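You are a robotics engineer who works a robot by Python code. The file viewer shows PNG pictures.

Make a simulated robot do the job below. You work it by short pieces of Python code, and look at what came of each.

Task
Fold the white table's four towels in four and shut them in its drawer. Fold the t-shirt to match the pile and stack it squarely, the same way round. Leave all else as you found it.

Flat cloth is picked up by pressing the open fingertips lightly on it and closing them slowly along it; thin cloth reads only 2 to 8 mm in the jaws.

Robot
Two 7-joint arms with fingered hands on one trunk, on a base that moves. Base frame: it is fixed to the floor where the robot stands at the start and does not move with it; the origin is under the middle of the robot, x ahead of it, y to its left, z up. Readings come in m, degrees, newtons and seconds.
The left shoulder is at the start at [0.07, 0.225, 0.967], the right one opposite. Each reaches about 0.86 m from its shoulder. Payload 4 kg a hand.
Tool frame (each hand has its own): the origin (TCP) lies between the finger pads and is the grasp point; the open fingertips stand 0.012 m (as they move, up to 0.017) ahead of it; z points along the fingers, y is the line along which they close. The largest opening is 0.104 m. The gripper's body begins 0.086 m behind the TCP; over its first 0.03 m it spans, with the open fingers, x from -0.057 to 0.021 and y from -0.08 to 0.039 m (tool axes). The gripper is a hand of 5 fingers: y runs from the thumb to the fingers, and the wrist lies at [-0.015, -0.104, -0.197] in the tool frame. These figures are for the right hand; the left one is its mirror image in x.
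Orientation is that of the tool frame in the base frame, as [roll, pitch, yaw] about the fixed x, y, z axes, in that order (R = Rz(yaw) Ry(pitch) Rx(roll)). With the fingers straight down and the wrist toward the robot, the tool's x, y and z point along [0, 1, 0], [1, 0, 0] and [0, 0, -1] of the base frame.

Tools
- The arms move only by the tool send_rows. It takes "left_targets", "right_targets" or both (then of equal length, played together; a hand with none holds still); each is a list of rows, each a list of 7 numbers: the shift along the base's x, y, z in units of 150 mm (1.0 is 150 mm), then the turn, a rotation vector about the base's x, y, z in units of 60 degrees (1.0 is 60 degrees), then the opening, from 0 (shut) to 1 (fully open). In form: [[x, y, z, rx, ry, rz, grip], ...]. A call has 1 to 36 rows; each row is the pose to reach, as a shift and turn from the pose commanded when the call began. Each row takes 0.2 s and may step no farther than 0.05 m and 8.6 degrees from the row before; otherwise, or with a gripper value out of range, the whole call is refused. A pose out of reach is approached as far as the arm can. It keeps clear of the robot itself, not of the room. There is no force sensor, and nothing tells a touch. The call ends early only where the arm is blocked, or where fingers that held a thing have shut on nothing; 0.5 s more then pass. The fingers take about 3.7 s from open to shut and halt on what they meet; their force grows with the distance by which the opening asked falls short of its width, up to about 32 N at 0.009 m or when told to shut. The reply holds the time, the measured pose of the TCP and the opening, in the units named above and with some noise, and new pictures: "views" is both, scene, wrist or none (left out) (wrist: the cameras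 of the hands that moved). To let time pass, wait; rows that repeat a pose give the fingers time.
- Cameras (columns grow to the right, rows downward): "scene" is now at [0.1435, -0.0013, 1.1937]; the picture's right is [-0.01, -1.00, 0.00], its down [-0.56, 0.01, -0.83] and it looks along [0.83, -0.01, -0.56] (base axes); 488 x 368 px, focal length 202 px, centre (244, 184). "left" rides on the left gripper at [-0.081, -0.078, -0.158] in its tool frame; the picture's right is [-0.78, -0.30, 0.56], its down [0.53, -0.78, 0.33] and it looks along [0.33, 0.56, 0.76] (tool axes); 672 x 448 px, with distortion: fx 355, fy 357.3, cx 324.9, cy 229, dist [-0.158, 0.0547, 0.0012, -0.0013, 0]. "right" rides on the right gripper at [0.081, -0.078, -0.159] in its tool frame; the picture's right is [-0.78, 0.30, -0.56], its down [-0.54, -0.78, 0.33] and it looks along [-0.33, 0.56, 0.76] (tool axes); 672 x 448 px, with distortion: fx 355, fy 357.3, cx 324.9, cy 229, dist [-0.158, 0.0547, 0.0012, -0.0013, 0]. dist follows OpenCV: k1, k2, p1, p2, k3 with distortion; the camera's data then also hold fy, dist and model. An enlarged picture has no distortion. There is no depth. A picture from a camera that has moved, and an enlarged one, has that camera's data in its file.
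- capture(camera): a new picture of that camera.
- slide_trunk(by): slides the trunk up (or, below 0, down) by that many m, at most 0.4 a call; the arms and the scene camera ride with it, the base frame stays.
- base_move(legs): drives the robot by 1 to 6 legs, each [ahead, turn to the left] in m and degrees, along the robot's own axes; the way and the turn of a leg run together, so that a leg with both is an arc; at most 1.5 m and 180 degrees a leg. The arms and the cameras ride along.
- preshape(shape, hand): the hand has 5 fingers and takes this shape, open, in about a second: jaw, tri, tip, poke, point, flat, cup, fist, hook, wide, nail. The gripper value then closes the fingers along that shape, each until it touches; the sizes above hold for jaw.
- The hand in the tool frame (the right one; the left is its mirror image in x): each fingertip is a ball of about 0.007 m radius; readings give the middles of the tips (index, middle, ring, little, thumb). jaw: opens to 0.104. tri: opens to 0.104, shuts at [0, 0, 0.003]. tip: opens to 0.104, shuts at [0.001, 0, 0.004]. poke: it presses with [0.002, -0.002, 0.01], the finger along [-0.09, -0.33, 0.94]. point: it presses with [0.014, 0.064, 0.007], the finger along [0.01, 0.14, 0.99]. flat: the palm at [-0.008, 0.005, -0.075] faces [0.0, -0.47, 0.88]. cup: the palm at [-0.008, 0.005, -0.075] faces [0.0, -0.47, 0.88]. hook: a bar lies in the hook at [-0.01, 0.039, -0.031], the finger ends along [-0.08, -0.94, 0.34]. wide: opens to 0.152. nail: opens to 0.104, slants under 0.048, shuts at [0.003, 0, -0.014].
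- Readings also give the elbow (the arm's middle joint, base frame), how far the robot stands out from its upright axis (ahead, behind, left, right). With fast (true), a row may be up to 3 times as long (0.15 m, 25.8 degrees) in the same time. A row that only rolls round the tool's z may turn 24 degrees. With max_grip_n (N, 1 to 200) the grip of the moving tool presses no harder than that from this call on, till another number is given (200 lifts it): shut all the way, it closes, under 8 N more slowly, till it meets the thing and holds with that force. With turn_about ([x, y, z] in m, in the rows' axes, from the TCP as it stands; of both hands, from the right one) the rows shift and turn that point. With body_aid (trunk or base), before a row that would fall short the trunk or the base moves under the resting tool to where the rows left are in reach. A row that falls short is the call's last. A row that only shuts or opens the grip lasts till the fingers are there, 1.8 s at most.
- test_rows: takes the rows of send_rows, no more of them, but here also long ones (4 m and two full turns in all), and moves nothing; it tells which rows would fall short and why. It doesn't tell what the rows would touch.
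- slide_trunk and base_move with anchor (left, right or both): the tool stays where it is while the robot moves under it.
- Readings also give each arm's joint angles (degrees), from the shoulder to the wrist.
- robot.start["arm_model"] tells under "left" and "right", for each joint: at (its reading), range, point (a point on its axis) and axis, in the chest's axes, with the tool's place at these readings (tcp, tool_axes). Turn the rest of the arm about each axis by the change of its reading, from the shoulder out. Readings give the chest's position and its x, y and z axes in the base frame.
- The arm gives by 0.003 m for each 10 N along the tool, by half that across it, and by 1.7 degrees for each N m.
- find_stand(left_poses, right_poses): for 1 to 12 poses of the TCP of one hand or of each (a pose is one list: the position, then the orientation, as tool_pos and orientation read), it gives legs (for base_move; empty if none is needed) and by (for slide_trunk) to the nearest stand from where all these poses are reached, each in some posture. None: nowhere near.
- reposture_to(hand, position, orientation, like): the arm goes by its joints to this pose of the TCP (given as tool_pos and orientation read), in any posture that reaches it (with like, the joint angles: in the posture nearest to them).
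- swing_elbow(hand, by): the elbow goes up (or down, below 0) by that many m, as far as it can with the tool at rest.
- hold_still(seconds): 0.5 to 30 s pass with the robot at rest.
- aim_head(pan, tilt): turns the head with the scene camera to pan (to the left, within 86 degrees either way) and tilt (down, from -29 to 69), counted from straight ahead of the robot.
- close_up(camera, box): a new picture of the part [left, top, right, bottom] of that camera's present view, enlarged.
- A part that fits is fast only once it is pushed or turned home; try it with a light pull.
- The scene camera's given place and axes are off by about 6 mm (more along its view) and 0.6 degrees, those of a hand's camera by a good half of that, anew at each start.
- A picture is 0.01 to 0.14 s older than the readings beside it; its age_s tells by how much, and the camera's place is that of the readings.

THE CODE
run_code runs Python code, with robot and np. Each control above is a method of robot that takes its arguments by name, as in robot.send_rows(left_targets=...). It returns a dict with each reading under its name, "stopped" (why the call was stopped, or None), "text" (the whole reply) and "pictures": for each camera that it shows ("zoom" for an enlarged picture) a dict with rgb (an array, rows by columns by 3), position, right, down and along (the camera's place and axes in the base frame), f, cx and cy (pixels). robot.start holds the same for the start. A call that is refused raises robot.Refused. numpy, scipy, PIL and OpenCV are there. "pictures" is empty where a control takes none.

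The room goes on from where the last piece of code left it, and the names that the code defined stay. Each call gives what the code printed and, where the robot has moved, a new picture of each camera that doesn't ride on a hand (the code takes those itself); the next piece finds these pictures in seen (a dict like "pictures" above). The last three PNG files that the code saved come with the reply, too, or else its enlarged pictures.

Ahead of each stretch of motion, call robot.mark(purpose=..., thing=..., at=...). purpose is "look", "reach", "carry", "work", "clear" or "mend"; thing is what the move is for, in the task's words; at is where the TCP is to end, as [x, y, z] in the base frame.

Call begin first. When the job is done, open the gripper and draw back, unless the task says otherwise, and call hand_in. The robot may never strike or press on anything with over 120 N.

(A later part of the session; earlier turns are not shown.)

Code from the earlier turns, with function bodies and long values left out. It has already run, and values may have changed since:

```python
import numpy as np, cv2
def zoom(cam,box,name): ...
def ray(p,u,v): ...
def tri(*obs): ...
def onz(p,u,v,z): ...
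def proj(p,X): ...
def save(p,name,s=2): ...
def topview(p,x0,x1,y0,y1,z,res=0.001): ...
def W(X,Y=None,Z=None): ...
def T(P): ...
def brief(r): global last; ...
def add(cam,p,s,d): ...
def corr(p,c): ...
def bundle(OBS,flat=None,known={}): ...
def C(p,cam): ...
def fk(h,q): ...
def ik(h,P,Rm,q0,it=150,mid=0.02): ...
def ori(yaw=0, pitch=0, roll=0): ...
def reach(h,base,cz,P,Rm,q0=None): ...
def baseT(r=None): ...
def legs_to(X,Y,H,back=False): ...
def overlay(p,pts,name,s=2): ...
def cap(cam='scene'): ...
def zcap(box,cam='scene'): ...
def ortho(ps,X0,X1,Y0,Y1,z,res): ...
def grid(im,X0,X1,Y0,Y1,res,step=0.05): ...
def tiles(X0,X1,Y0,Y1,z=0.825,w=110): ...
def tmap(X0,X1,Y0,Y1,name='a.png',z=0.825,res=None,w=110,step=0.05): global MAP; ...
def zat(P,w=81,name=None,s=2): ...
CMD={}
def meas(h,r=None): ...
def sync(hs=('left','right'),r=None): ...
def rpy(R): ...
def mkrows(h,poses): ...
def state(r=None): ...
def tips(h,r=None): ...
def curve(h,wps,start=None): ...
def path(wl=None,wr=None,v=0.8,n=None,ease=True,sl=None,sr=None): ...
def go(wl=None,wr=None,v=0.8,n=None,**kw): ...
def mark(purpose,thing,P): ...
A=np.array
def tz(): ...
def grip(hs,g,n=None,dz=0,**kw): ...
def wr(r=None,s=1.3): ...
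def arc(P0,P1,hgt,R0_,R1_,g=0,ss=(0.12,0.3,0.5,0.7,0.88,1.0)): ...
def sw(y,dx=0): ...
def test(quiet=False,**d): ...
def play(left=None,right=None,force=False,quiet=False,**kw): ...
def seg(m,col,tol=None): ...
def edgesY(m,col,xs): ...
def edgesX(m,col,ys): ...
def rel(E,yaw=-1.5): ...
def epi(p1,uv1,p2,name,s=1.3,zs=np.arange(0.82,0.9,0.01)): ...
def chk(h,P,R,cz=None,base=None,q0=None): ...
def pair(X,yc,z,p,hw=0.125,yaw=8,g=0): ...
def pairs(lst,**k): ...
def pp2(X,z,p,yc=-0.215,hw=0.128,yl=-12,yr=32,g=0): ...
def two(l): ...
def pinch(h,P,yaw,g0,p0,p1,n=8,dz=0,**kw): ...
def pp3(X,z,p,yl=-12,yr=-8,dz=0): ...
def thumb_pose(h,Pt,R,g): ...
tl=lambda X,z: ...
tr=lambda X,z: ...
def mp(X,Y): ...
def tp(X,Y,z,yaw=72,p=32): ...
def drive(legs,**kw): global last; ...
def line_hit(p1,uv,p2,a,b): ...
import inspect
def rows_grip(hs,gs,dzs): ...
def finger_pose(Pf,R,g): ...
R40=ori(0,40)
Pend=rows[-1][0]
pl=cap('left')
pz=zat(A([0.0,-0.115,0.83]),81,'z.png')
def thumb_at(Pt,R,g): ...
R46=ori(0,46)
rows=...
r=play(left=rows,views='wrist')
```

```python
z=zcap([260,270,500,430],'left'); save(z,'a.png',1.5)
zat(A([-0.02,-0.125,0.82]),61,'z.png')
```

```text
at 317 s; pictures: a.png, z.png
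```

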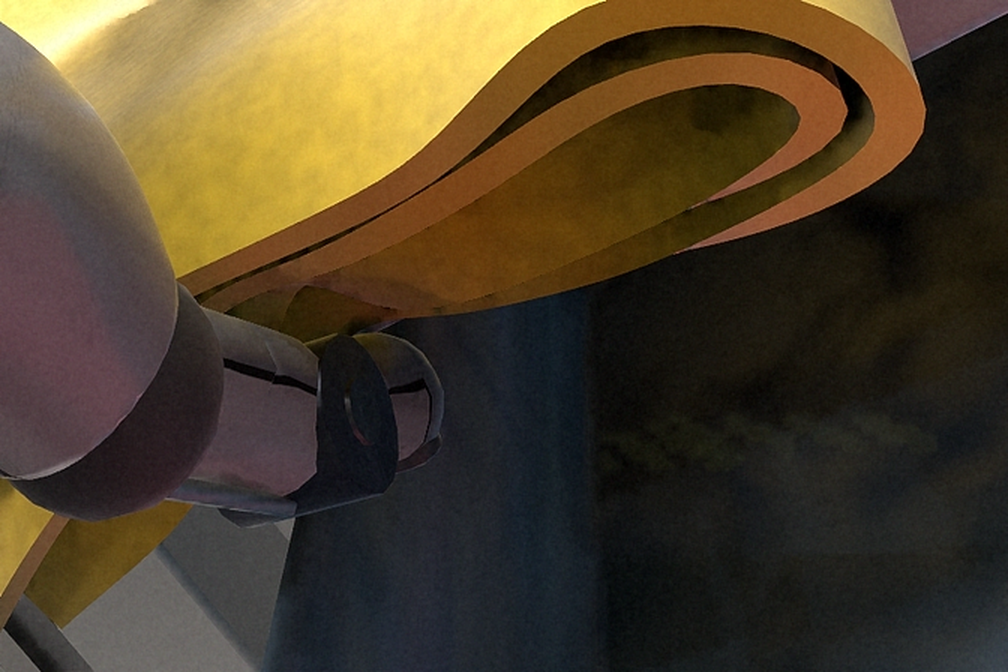

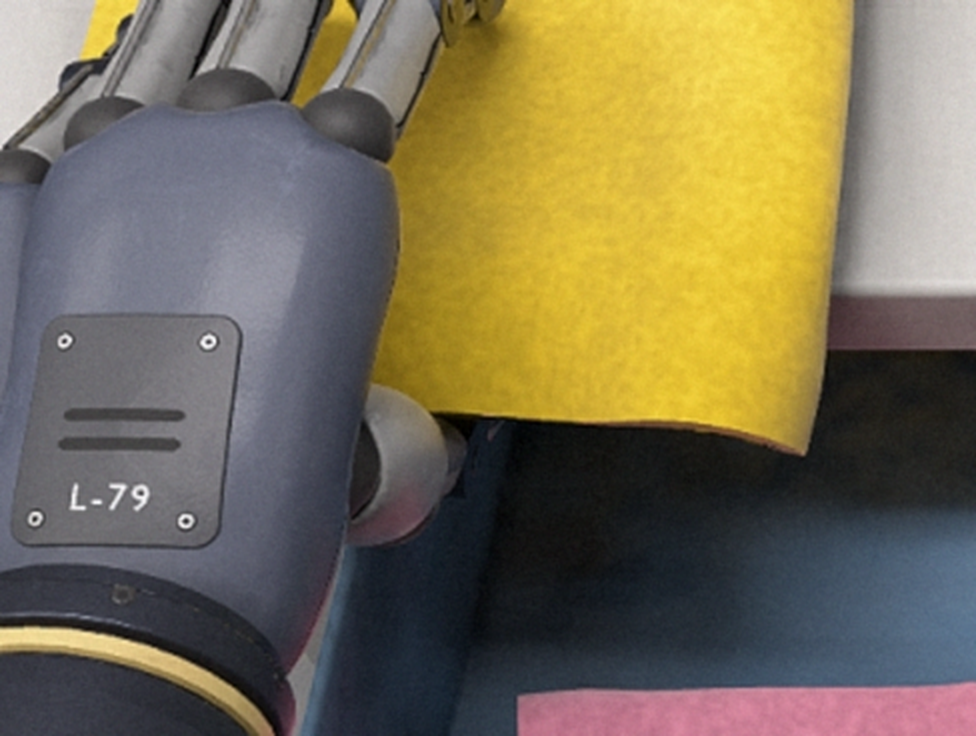

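```python
rows=[]
for x,z_,g,pt in zip([-0.0135,-0.0135,-0.014,-0.0145,-0.015,-0.015,-0.015,-0.015,-0.015,-0.015,-0.015,-0.015,-0.015],
                  [0.801,0.807,0.813,0.819,0.824,0.828,0.831,0.833,0.834,0.835,0.836,0.837,0.837],
                  [0.63,0.58,0.53,0.48,0.42,0.36,0.30,0.24,0.18,0.12,0.06,0,0],[46,46,46,45,44,43,42,41,40,40,40,40,40]):
    rows.append(thumb_at([x,-0.114,z_],ori(0,pt),g))
r=play(left=rows,views='wrist')
print(tips('left'))
save(r['pictures']['left'],'a.png',1.3)
z=zcap([240,220,500,394],'left'); save(z,'b.png',1.3)
```

```text
left [-0.0109 -0.1142  0.8444] err mm [-0.1 -0.2 -0. ] deg 0.1 w 0.0 elb [-0.35  0.17  1.02] q [18, 63, -68, 129, -43, -64, 100]
right [-0.075  -0.4696  0.8845] err mm [ 0.   0.4 -0.5] deg 0.2 w 0.0957 elb [-0.17 -0.79  1.14] q [82, 45, -104, 139, 34, -87, 100]
t 320.4 cz 1.1758 stopped None
[[-0.0011 -0.1211  0.8468]
 [-0.0026 -0.1023  0.8454]
 [-0.0084 -0.0859  0.8449]
 [-0.0137 -0.0725  0.8569]
 [-0.0204 -0.1146  0.8296]]
at 321 s; pictures: scene, a.png, b.png
```

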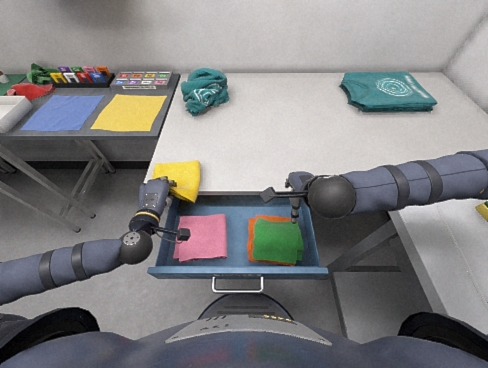

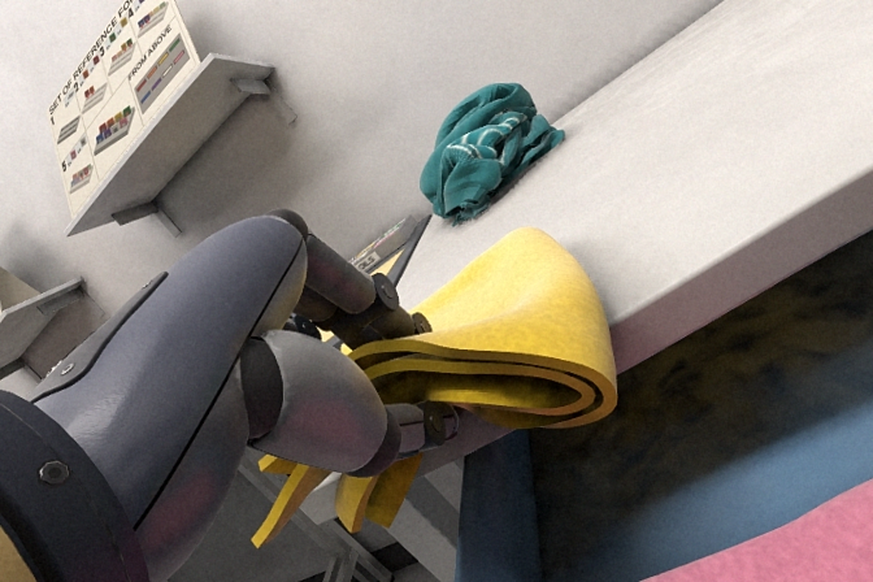

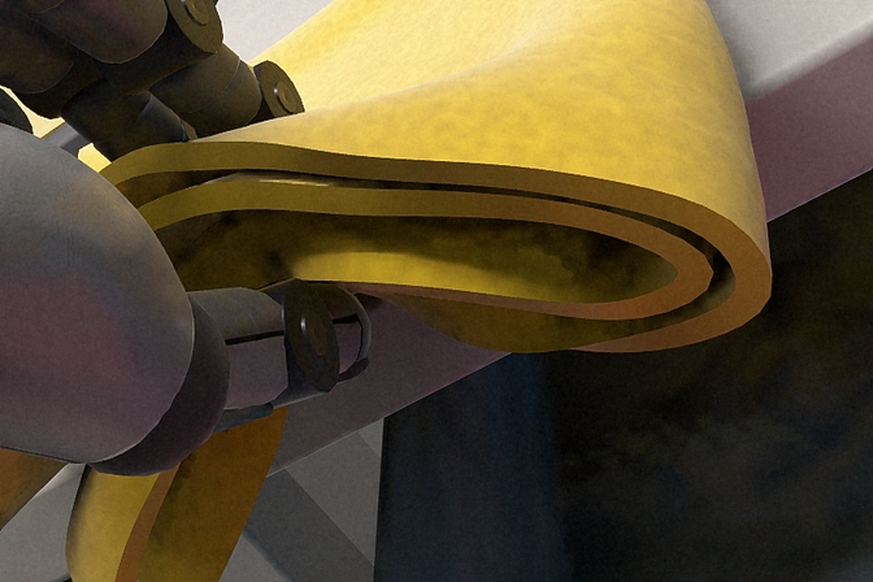

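```python
mark('carry','yellow towel',A([-0.16,-0.2,0.765]))
wl=[(A([-0.013,-0.116,0.875]),ori(0,38),0),(A([-0.03,-0.14,0.925]),ori(0,32),0),(A([-0.07,-0.19,0.93]),ori(0,26),0)]
r=go(wl,None,v=0.45,views='wrist')
print(tips('left'))
save(r['pictures']['left'],'a.png',1.3)
zat(A([-0.05,-0.19,0.85]),130,'z.png')
save(cap('right'),'b.png',1.3)
```

```text
left hand would fall short: row 4, 5, 6, 7 (row 4: joint 4 at its end (1 is at the shoulder); short by 0.007 m and 1.0 degrees; the last pose is in reach with the trunk moved by 0.1 m; with body_aid the robot looks for a place from which the rows are in reach)
Traceback (most recent call last):
  File "code124", line 3, in <module>
    r=go(wl,None,v=0.45,views='wrist')
  File "code13", line 63, in go
    def go(wl=None,wr=None,v=0.8,n=None,**kw): return play(**path(wl,wr,v,n),**kw)
                                                      ~~~~^^^^^^^^^^^^^^^^^^^^^^^^
  File "code25", line 13, in play
    if not force and not test(left=left,right=right): raise RuntimeError('not in reach; nothing moved')
                                                      ^^^^^^^^^^^^^^^^^^^^^^^^^^^^^^^^^^^^^^^^^^^^^^^^^
RuntimeError: not in reach; nothing moved
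at 321 s; pictures: scene
```

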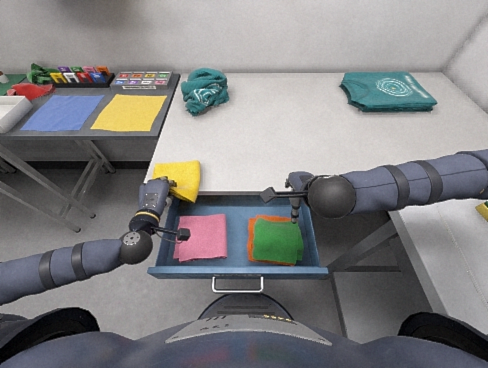

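```python
mark('carry','yellow towel',CMD['left'][0])
r=drive([[-0.16,0]],anchor='left')
print(baseT()); state()
save(cap('left'),'a.png',1.3)
```

```text
base [-0.6379 -0.3464 -0.4   ] stopped None
[-0.6379 -0.3464 -0.4   ]
left [-0.0098 -0.116   0.8442] err mm [0. 0. 0.] deg 0.0 w 0.0 elb [-0.42  0.12  1.  ] q [37, 50, -66, 103, -28, -48, 93]
right [-0.2354 -0.4705  0.8847] err mm [0. 0. 0.] deg 0.0 w 0.0957 elb [-0.33 -0.79  1.14] q [82, 45, -104, 139, 34, -87, 100]
t 324.5 cz 1.1757 stopped None
at 325 s; pictures: scene, a.png
```

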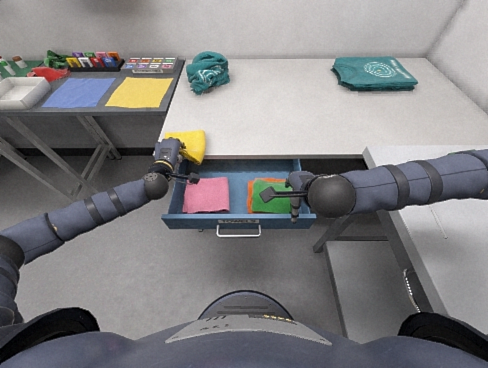

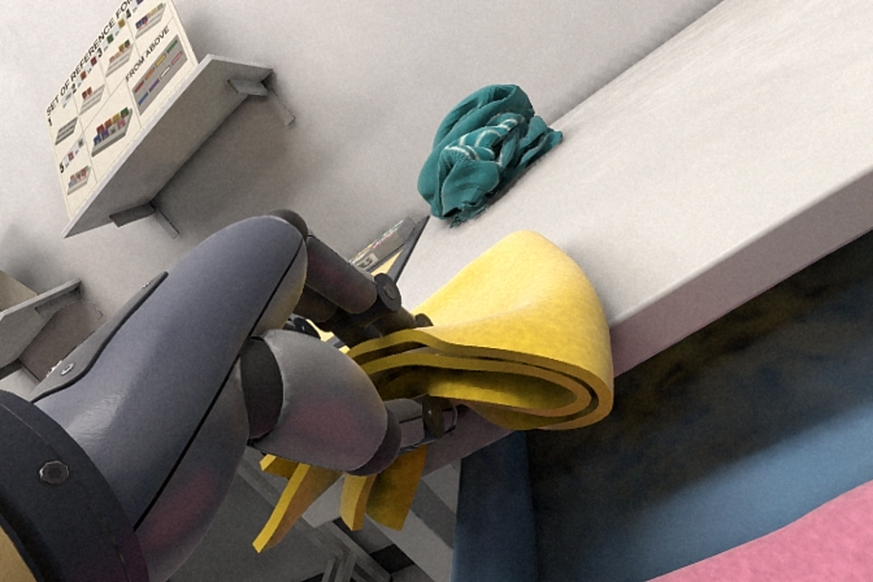

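```python
mark('carry','yellow towel',A([-0.16,-0.2,0.765]))
wl=[(A([-0.012,-0.117,0.88]),ori(0,40),0),(A([-0.025,-0.135,0.935]),ori(0,40),0),(A([-0.075,-0.18,0.94]),ori(0,40),0),(A([-0.12,-0.2,0.91]),ori(0,40),0)]
r=go(wl,None,v=0.45,views='wrist')
print(tips('left'))
save(r['pictures']['left'],'a.png',1.3)
zat(A([-0.09,-0.2,0.83]),110,'z.png')
```

```text
left [-0.1203 -0.2003  0.9104] err mm [-0.3 -0.3  0.4] deg 0.2 w 0.0 elb [-0.42  0.11  0.99] q [36, 48, -71, 130, -27, -76, 83]
right [-0.2354 -0.4705  0.8847] err mm [0. 0. 0.] deg 0.0 w 0.0957 elb [-0.33 -0.79  1.13] q [82, 45, -104, 139, 34, -87, 100]
t 326.9 cz 1.1752 stopped None
[[-0.1108 -0.2087  0.911 ]
 [-0.112  -0.1885  0.9114]
 [-0.1191 -0.172   0.9103]
 [-0.127  -0.1583  0.9206]
 [-0.1288 -0.1994  0.8973]]
at 328 s; pictures: scene, a.png, z.png
```

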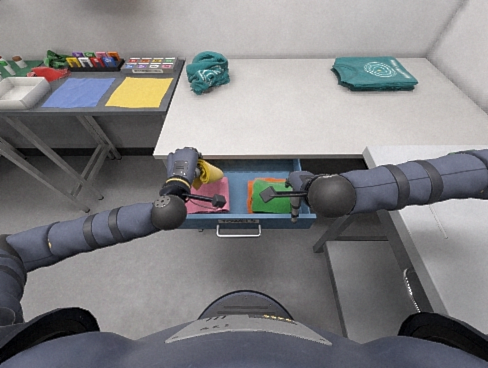

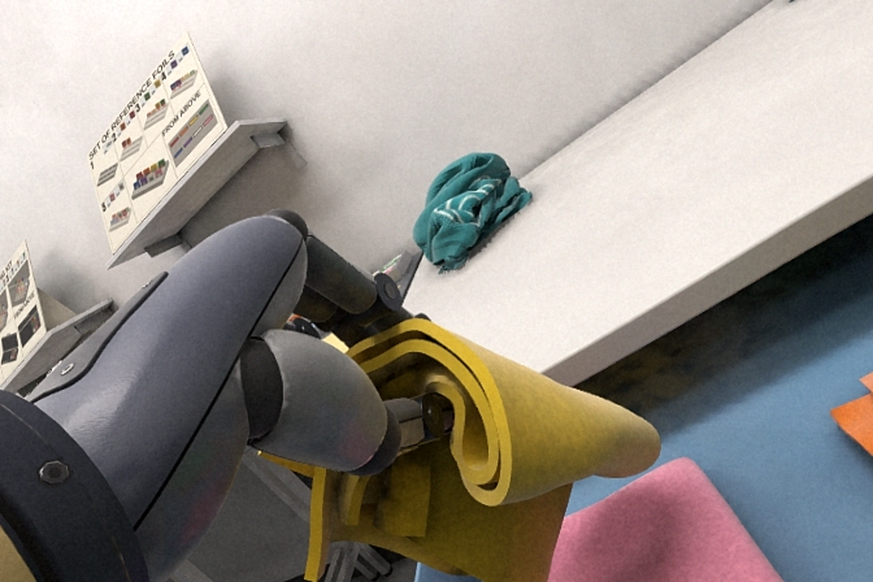

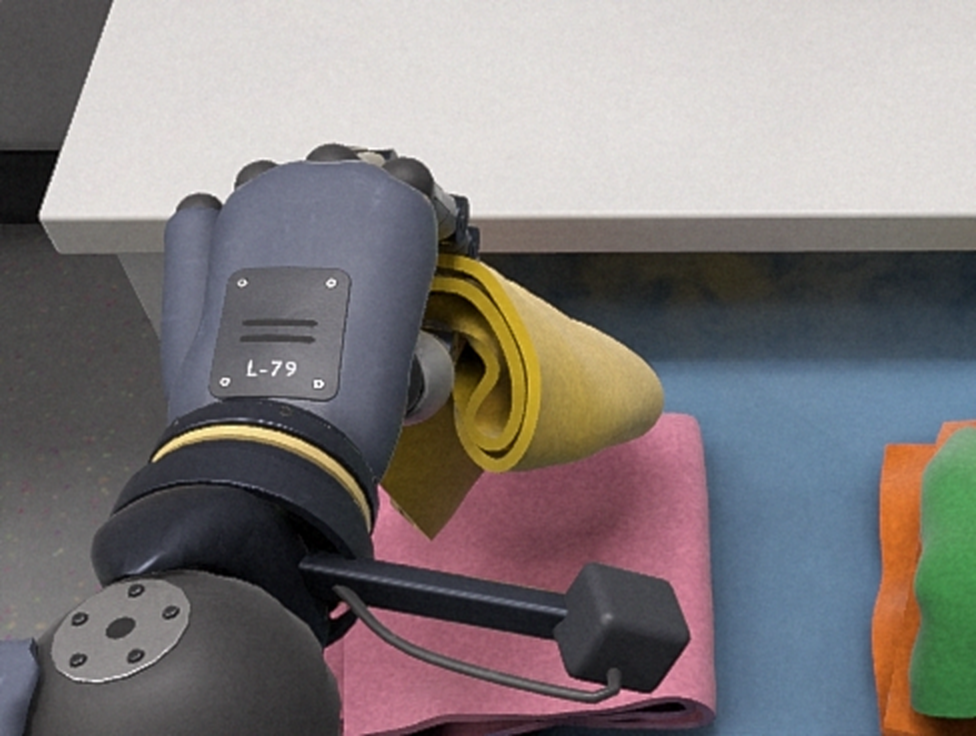

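```python
pl=cap('left'); pz=zat(A([-0.09,-0.2,0.83]),110,'z.png')
print(tri((pz,663/2,397/2),(pl,660/1.3,445/1.3)))
print(tri((pz,497/2,470/2),(pl,492/1.3,504/1.3)))
for z_ in (0.76,0.78,0.80,0.82): print(z_,onz(pz,432/2,538/2,z_))
epi(pz,[(432/2,538/2),(480/2,470/2),(385/2,490/2)],pl,'e.png',zs=np.arange(0.76,0.87,0.01))
save(cap('right'),'b.png',1.3)
```

```text
(array([0.6255, 0.0093, 0.7667]), [0.0001, 0.0001])
(array([0.4914, 0.0048, 0.8976]), [0.0009, 0.0009])
0.76 [0.5358 0.0764 0.76  ]
0.78 [0.5251 0.0673 0.78  ]
0.8 [0.5144 0.0582 0.8   ]
0.82 [0.5038 0.0491 0.82  ]
at 329 s; pictures: z.png, e.png, b.png
```

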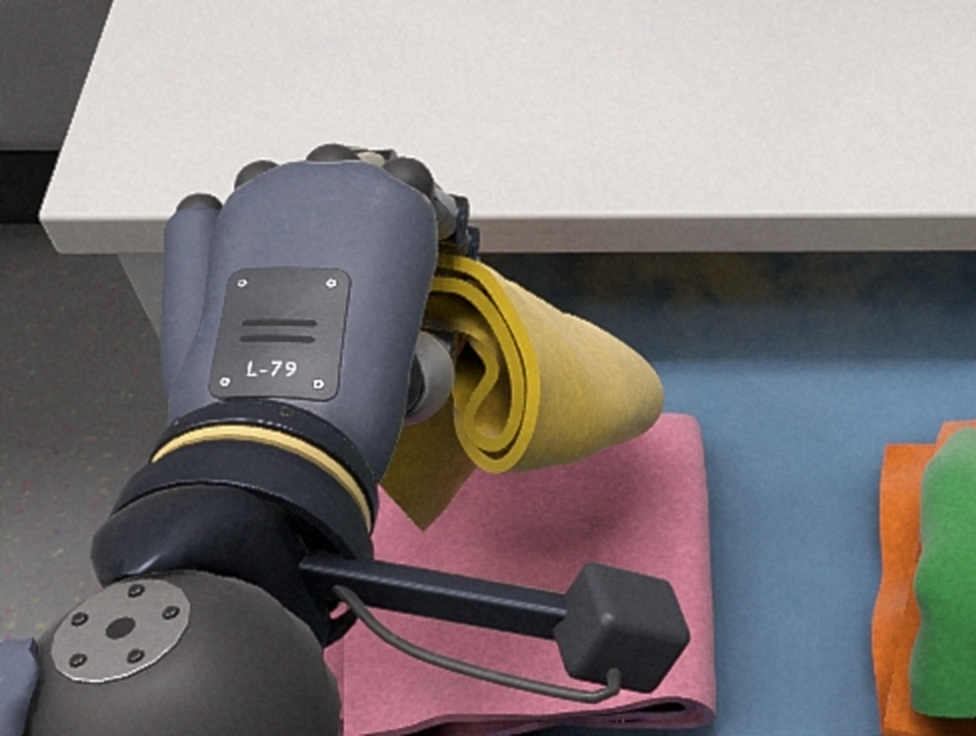

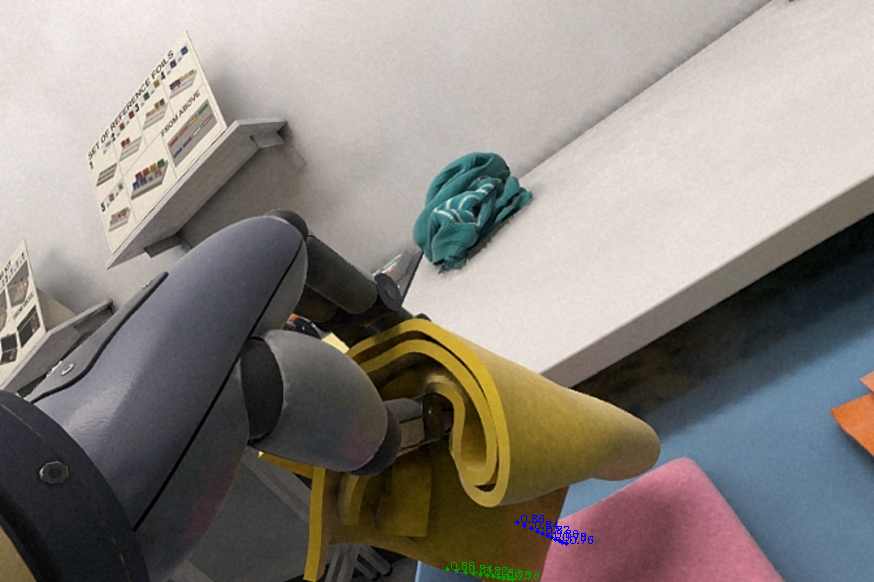

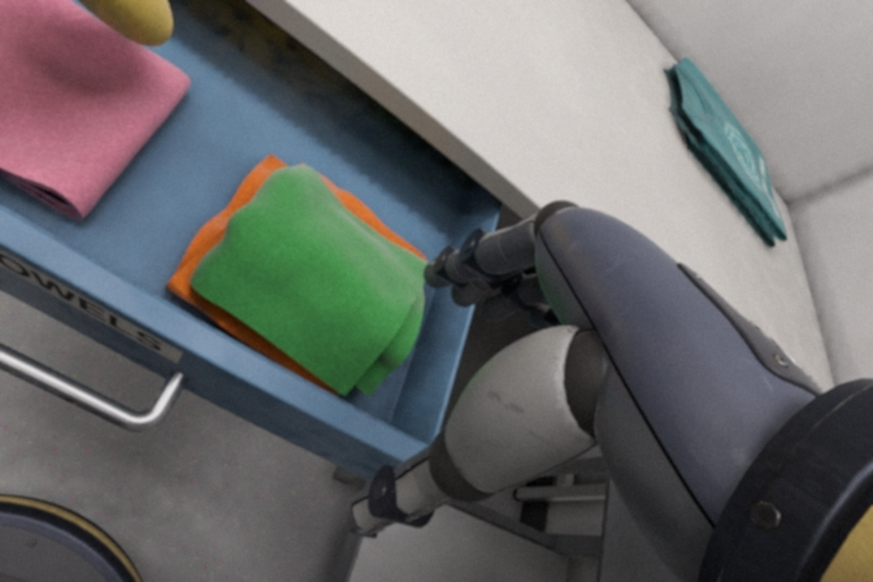

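```python
wl=[(A([-0.09,-0.198,0.925]),ori(0,18),0),(A([-0.055,-0.195,0.925]),ori(0,-6),0)]
r=go(wl,None,v=0.6,views='wrist')
print(tips('left'))
pl=cap('left'); save(pl,'a.png',1.3)
pz=zat(A([-0.06,-0.2,0.83]),110,'z.png')
pr=cap('right'); save(pr,'b.png',1.3)
```

```text
left [-0.0551 -0.195   0.9256] err mm [-0.1  0.   0.6] deg 0.4 w 0.0 elb [-0.32  0.06  1.05] q [61, 36, -59, 102, 44, -88, 53]
right [-0.2354 -0.4705  0.8847] err mm [0. 0. 0.] deg 0.0 w 0.0957 elb [-0.33 -0.79  1.13] q [82, 45, -104, 139, 34, -87, 100]
t 330.8 cz 1.1748 stopped None
[[-0.0481 -0.2003  0.9206]
 [-0.0501 -0.1829  0.9208]
 [-0.0549 -0.1665  0.9256]
 [-0.0522 -0.1532  0.9378]
 [-0.0704 -0.194   0.9225]]
at 331 s; pictures: scene, a.png, z.png, b.png
```

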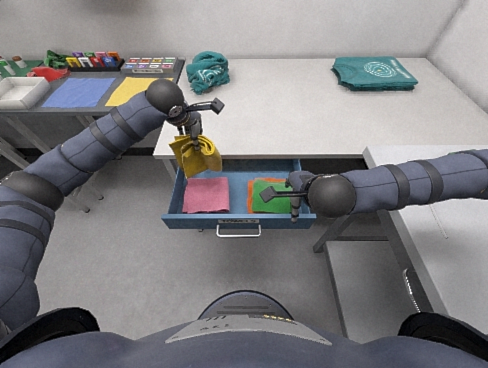

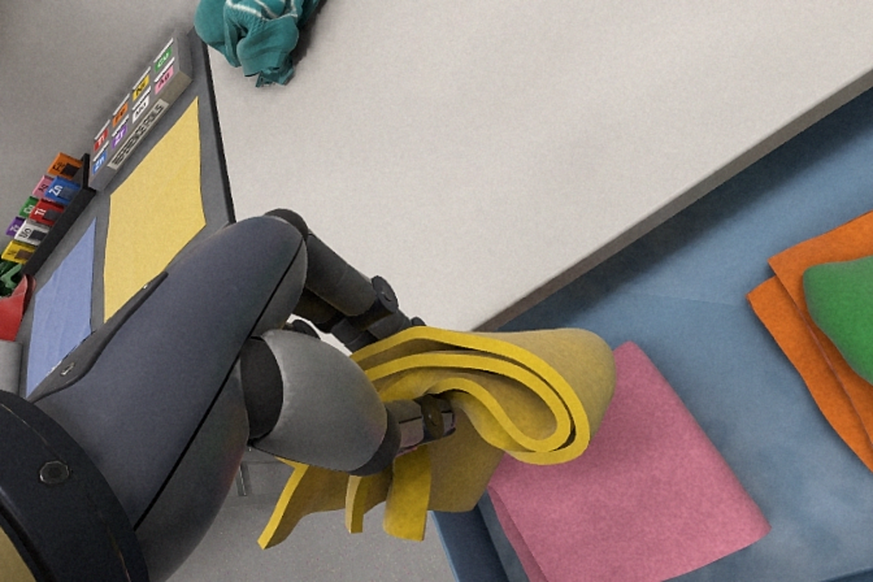

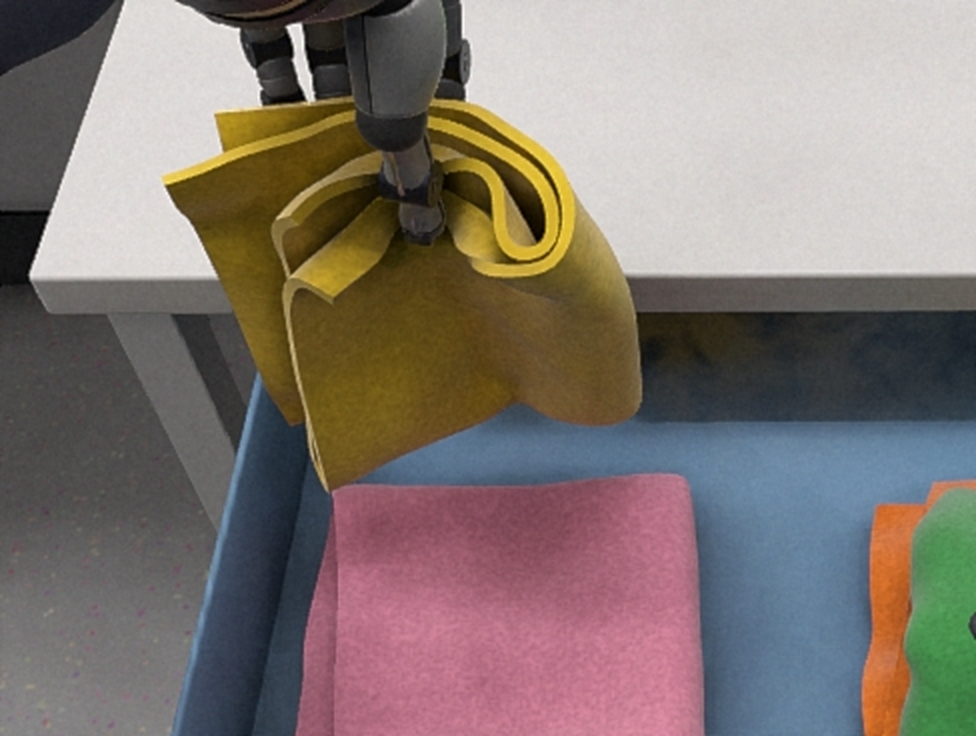

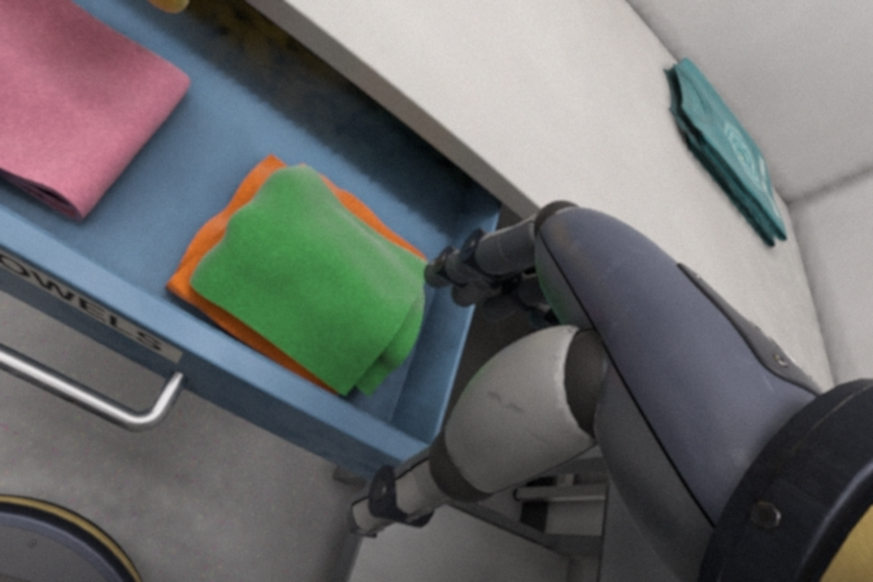

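```python
def TT(x): return T(x[0]).round(4),x[1]
print('FLlow',TT(tri((pz,328/2,490/2),(pl,470/1.3,511/1.3))))
print('FR',TT(tri((pz,630/2,415/2),(pl,612/1.3,358/1.3))))
print('mid',TT(tri((pz,520/2,403/2),(pl,503/1.3,452/1.3))))
for z_ in (0.77,0.785,0.80): print('FLup',z_,T(onz(pz,288/2,425/2,z_)), 'FLlow',T(onz(pz,328/2,490/2,z_)),'mid',T(onz(pz,520/2,403/2,z_)))
print('pink far',T(onz(pz,335/2,487/2,0.732)),T(onz(pz,680/2,475/2,0.738)))
epi(pz,[(328/2,490/2),(288/2,425/2),(520/2,403/2),(610/2,425/2)],pl,'e.png',zs=np.arange(0.76,0.83,0.01))
```

```text
FLlow (array([-0.1016, -0.1356,  0.8079]), [0.0034, 0.0034])
FR (array([-0.056 , -0.2538,  0.7958]), [0.0015, 0.0015])
mid (array([-0.0873, -0.2034,  0.8523]), [0.0165, 0.0165])
FLup 0.77 [-0.0414 -0.1025  0.77  ] FLlow [-0.0757 -0.1254  0.77  ] mid [-0.0292 -0.2004  0.77  ]
FLup 0.785 [-0.0532 -0.1085  0.785 ] FLlow [-0.0867 -0.1308  0.785 ] mid [-0.0413 -0.2039  0.785 ]
FLup 0.8 [-0.065  -0.1145  0.8   ] FLlow [-0.0976 -0.1362  0.8   ] mid [-0.0534 -0.2075  0.8   ]
pink far [-0.0463 -0.1145  0.732 ] [-0.0438 -0.2676  0.738 ]
at 331 s; pictures: e.png
```

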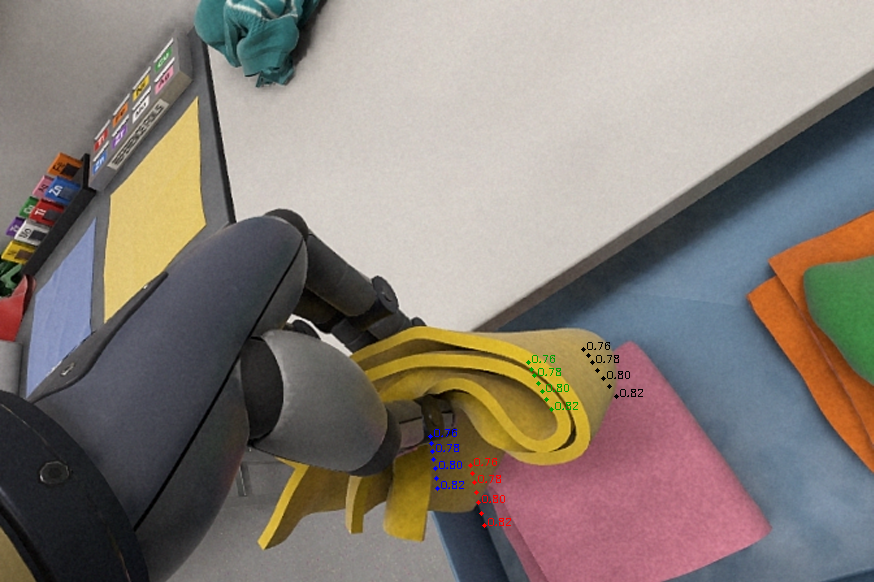

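```python
Y_=-0.207
wl=[(A([-0.034,-0.203,0.885]),ori(-10,-6),0),(A([-0.036,Y_,0.856]),ori(-10,-4),0),(A([-0.075,Y_,0.846]),ori(-7,8),0),(A([-0.115,Y_,0.826]),ori(-4,16),0),(A([-0.146,Y_,0.798]),ori(-1,16),0),(A([-0.163,Y_,0.774]),ori(0,10),0)]
r=go(wl,None,n=14,views='wrist')
print(tips('left'))
pl=cap('left'); save(pl,'a.png',1.3)
pz=zat(A([-0.12,-0.2,0.76]),110,'z.png')
pr=cap('right'); save(pr,'b.png',1.3)
```

```text
left [-0.1632 -0.2074  0.7744] err mm [-0.2 -0.4  0.4] deg 0.2 w 0.0 elb [-0.43  0.09  0.96] q [30, 43, -67, 120, -1, -75, 74]
right [-0.2354 -0.4705  0.8848] err mm [0.  0.  0.1] deg 0.0 w 0.0957 elb [-0.33 -0.79  1.14] q [82, 45, -104, 139, 34, -87, 100]
t 334.6 cz 1.1756 stopped None
[[-0.1557 -0.2116  0.7708]
 [-0.1557 -0.1948  0.7703]
 [-0.162  -0.1797  0.7737]
 [-0.1638 -0.1656  0.7867]
 [-0.177  -0.2065  0.7673]]
at 335 s; pictures: scene, a.png, z.png, b.png
```

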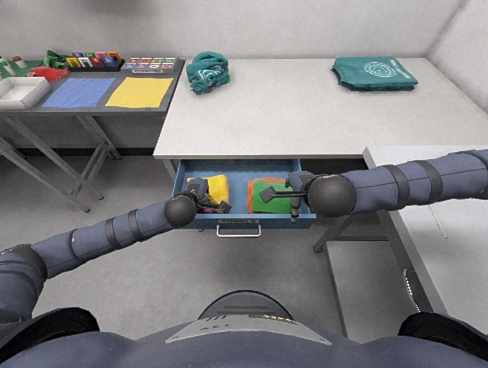

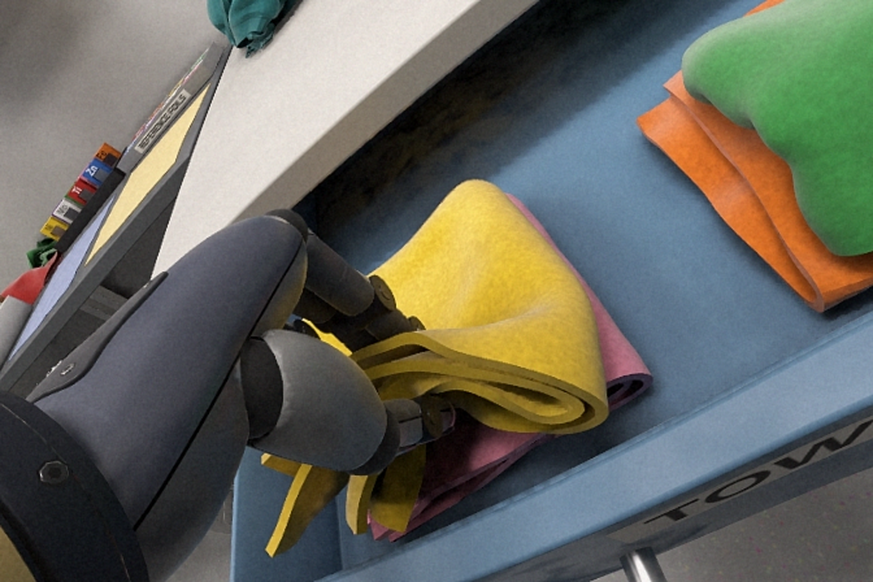

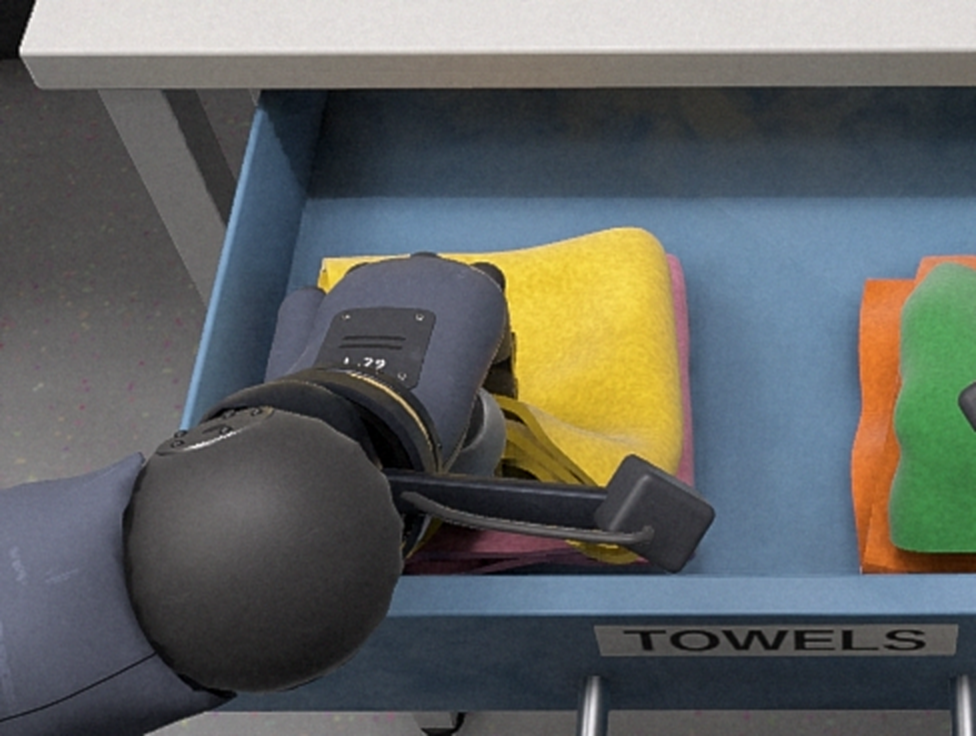

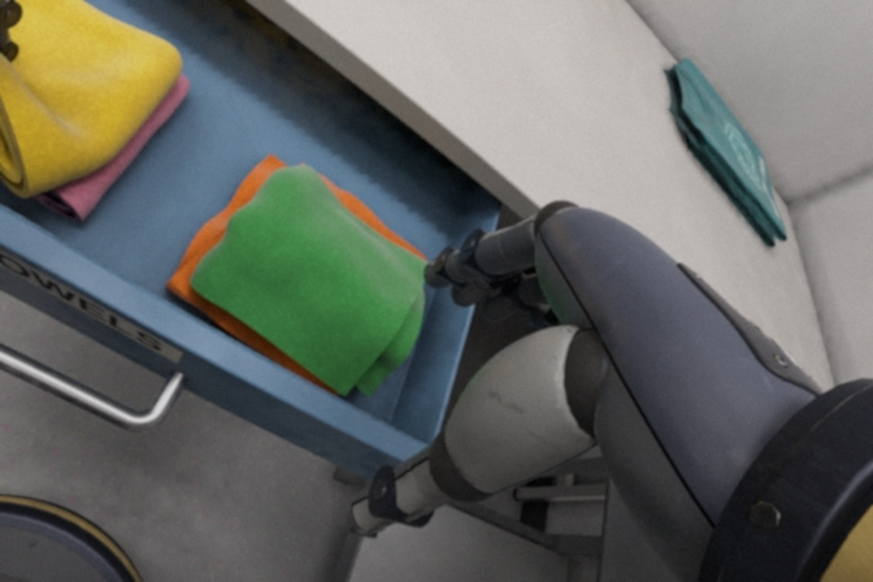

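```python
mark('clear','yellow towel',A([-0.19,-0.2,0.87]))
rows=[(A([x,Y_,z_]),ori(0,pt),g) for x,z_,pt,g in [(-0.163,0.775,10,0.14),(-0.163,0.777,9,0.2),(-0.163,0.780,8,0.26),(-0.163,0.784,7,0.32),(-0.163,0.790,6,0.38),(-0.164,0.798,5,0.44),(-0.166,0.81,5,0.5),(-0.172,0.828,5,0.55),(-0.182,0.85,5,0.55),(-0.19,0.865,5,0.55)]]
r=play(left=rows,views='wrist')
pl=cap('left'); save(pl,'a.png',1.3)
pz=zat(A([-0.12,-0.32,0.75]),130,'z.png')
pr=cap('right'); save(pr,'b.png',1.3)
```

```text
left [-0.1905 -0.2069  0.8655] err mm [-0.5  0.1  0.5] deg 0.1 w 0.0563 elb [-0.41  0.1   0.99] q [38, 44, -61, 133, 16, -91, 70]
right [-0.2355 -0.4705  0.8847] err mm [-0.1 -0.1  0. ] deg 0.0 w 0.0957 elb [-0.33 -0.79  1.14] q [82, 45, -104, 139, 34, -87, 100]
t 337.1 cz 1.1762 stopped None
at 337 s; pictures: scene, a.png, z.png, b.png
```

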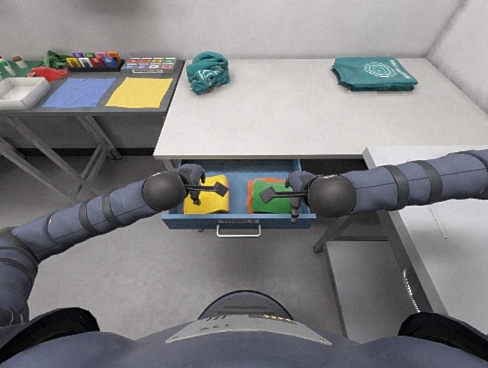

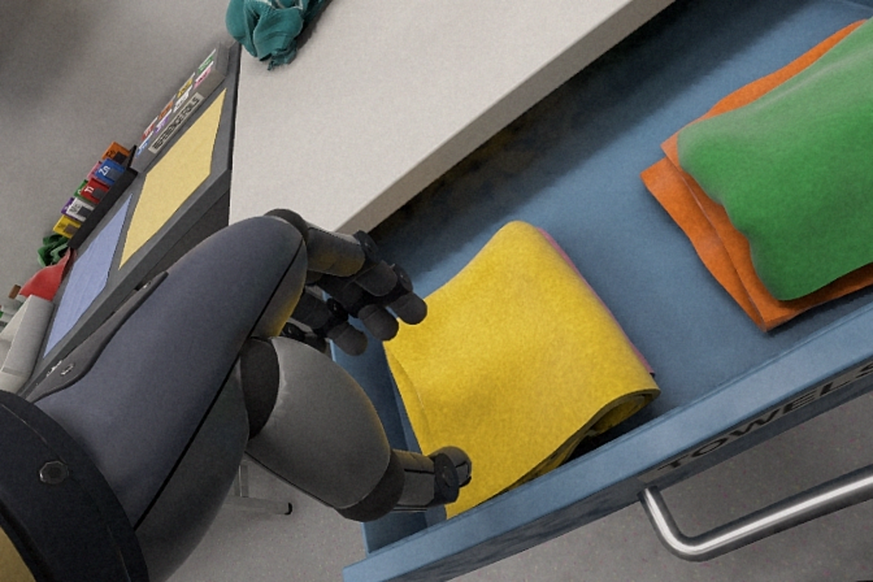

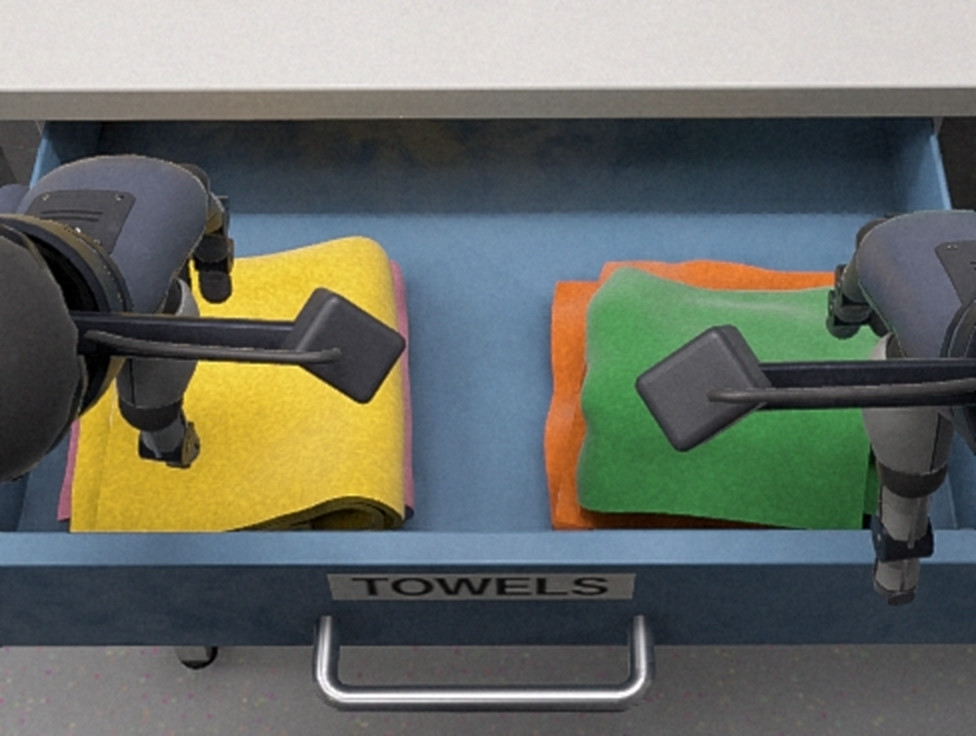

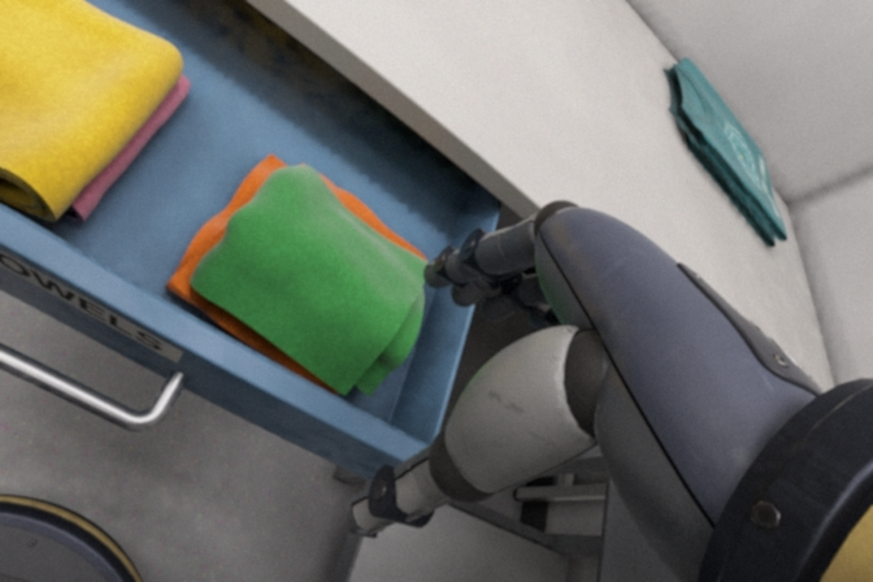

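```python
zl=zcap([330,270,530,403],'left'); save(zl,'a.png',1.4)
zg=zcap([470,0,672,270],'left'); 
zr=zcap([110,100,350,320],'right'); save(zr,'b.png',1.3)
save(zg,'c.png',1.2)
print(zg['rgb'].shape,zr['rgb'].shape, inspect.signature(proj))
print(proj(zr,W(A([[-0.12,-0.44,0.76],[-0.1,-0.44,0.76]]))))
```

```text
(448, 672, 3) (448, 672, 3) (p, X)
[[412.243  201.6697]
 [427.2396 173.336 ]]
at 337 s; pictures: a.png, b.png, c.png
```

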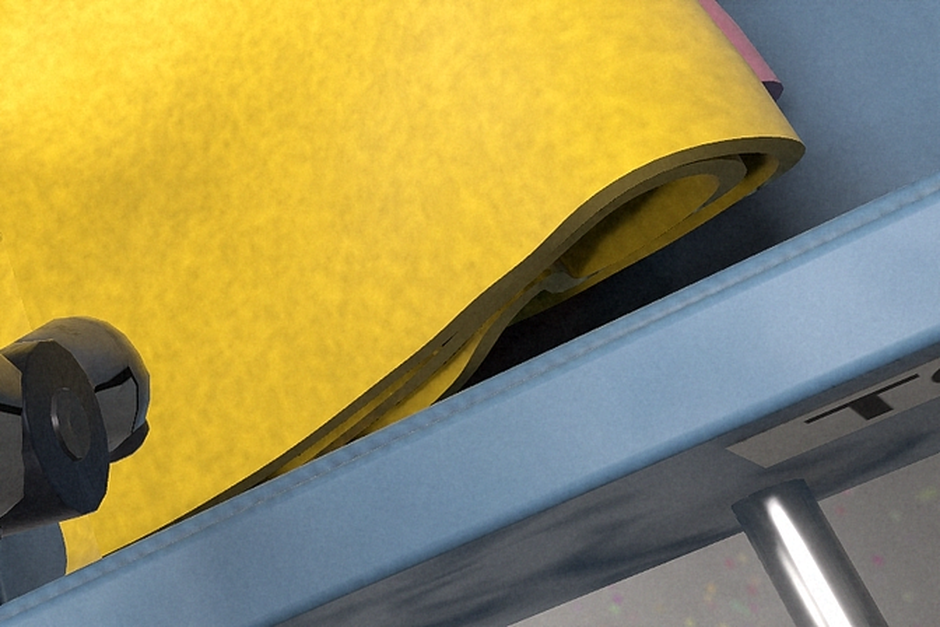

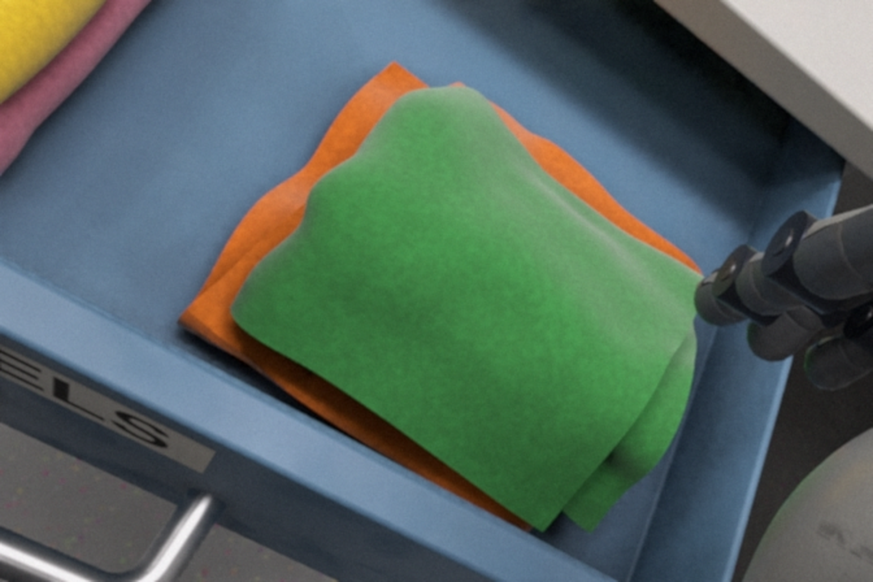

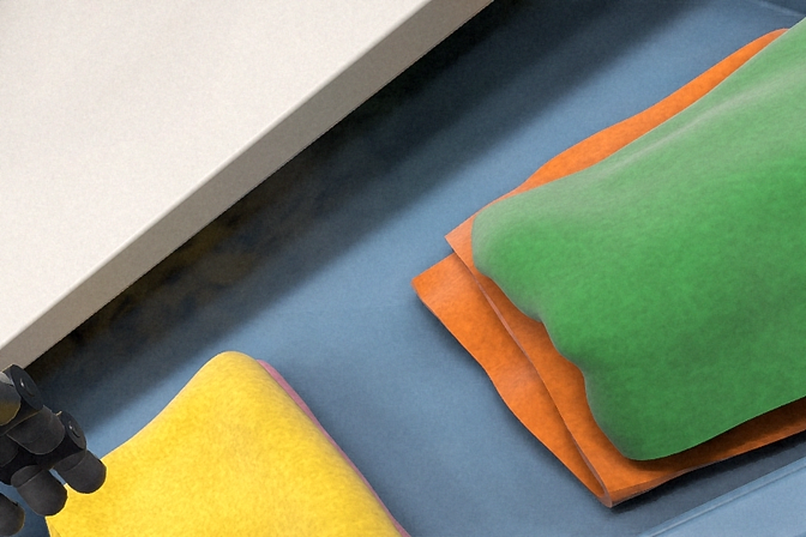

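```python
import cv2
from scipy import ndimage as ndi
def sweep(pics,X0,X1,Y0,Y1,zs,res=0.001,win=15,hp=5,col=False):
    Xs=np.arange(X1,X0,-res); Ys=np.arange(Y1,Y0,-res)
    GX,GY=np.meshgrid(Xs,Ys,indexing='ij')
    sc=[]
    for z_ in zs:
        Pw=W(np.stack([GX.ravel(),GY.ravel(),np.full(GX.size,z_)],1))
        ims=[];oks=[]
        for p in pics:
            uv=proj(p,Pw).reshape(GX.shape+(2,)).astype(np.float32)
            g_=p['rgb'].astype(np.float32).mean(2)
            w_=cv2.remap(g_,uv[...,0]-0.5,uv[...,1]-0.5,cv2.INTER_LINEAR,borderValue=0)
            ok=(uv[...,0]>1)&(uv[...,0]<g_.shape[1]-1)&(uv[...,1]>1)&(uv[...,1]<g_.shape[0]-1)
            w_=cv2.GaussianBlur(w_,(0,0),0.8)
            w_=w_-cv2.GaussianBlur(w_,(0,0),hp)
            w_=w_/np.sqrt(cv2.GaussianBlur(w_*w_,(0,0),hp)+1.0)
            ims.append(w_*ok)
        s=0;n=0
        for i in range(len(ims)):
            for j in range(i):
                s=s+cv2.GaussianBlur(ims[i]*ims[j],(0,0),win/2); n+=1
        sc.append(s/n)
    sc=A(sc); return Xs,Ys,A(zs)[sc.argmax(0)],sc.max(0)
zs_=zcap([236,170,316,230],'scene')
Xs,Ys,Z,S=sweep([zg,zr,zs_],-0.21,-0.04,-0.53,-0.35,np.arange(0.72,0.81,0.0015),hp=3,win=12)
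np.set_printoptions(linewidth=200)
print(Ys[::15].round(3))
for i in range(0,len(Xs),12): print(round(Xs[i],3),(Z[i,::15]*1000).round().astype(int),(S[i,::15]*100).round().astype(int))
```

```text
[-0.35  -0.365 -0.38  -0.395 -0.41  -0.425 -0.44  -0.455 -0.47  -0.485 -0.5   -0.515 -0.53 ]
-0.04 [720 762 763 733 733 763 763 765 763 763 729 745 753] [40 47 65 78 82 67 61 63 63 59 20 18 14]
-0.052 [724 727 735 741 739 741 741 739 735 736 739 747 756] [43 29 42 39 49 42 57 62 56 45 21 20 16]
-0.064 [727 732 777 777 750 745 744 744 741 742 745 751 757] [52 23 22 21 30 27 47 56 61 47 24 15  4]
-0.076 [732 736 790 789 757 754 753 751 750 753 739 747 759] [68 32 17 19 25 38 60 76 75 49 13  5  2]
-0.088 [733 745 768 802 802 762 760 759 759 751 742 721 726] [57 34 37 16 18 52 69 78 70 25  2  3 11]
-0.1 [732 750 777 780 774 772 772 768 766 765 744 735 730] [60 12 42 24 25 53 50 59 46 10 -2 11  9]
-0.112 [727 772 783 781 781 784 781 775 780 741 787 744 793] [64 12 45 30 31 25 22 41 19 -1  2  6  5]
-0.124 [726 769 784 784 793 795 780 777 789 804 787 801 789] [54 43 30 31 20  8  9 21  7 -2  9 11  4]
-0.136 [729 774 784 787 799 784 784 783 757 795 793 807 742] [56 41 20 15 16 11 10 13  4 -1 12  7  2]
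-0.148 [735 760 783 805 786 784 750 751 750 807 801 810 748] [59 35 24  9 15  9  9  7  1  3  6  4  9]
-0.16 [736 768 781 781 781 784 754 759 760 771 810 753 751] [66 42 28 16  7 11 14  6  4  3  3  2 14]
-0.172 [733 733 769 769 762 741 765 763 771 769 793 760 754] [75 32 26 24 13  7  9 10 10  8  3  5 14]
-0.184 [733 735 760 763 762 762 762 774 771 766 762 720 786] [76 41 28 30 16 12  9 11 10 12  6  5 16]
-0.196 [741 744 750 747 742 747 756 756 757 757 744 720 790] [45 49 47 51 36 15 13  7  9  9  4  6 11]
-0.208 [747 756 759 756 754 757 756 756 757 757 756 793 807] [50 32 37 52 34 30 29 20  7 12  3  8  6]
at 337 s; pictures: 723_zoom.png
```

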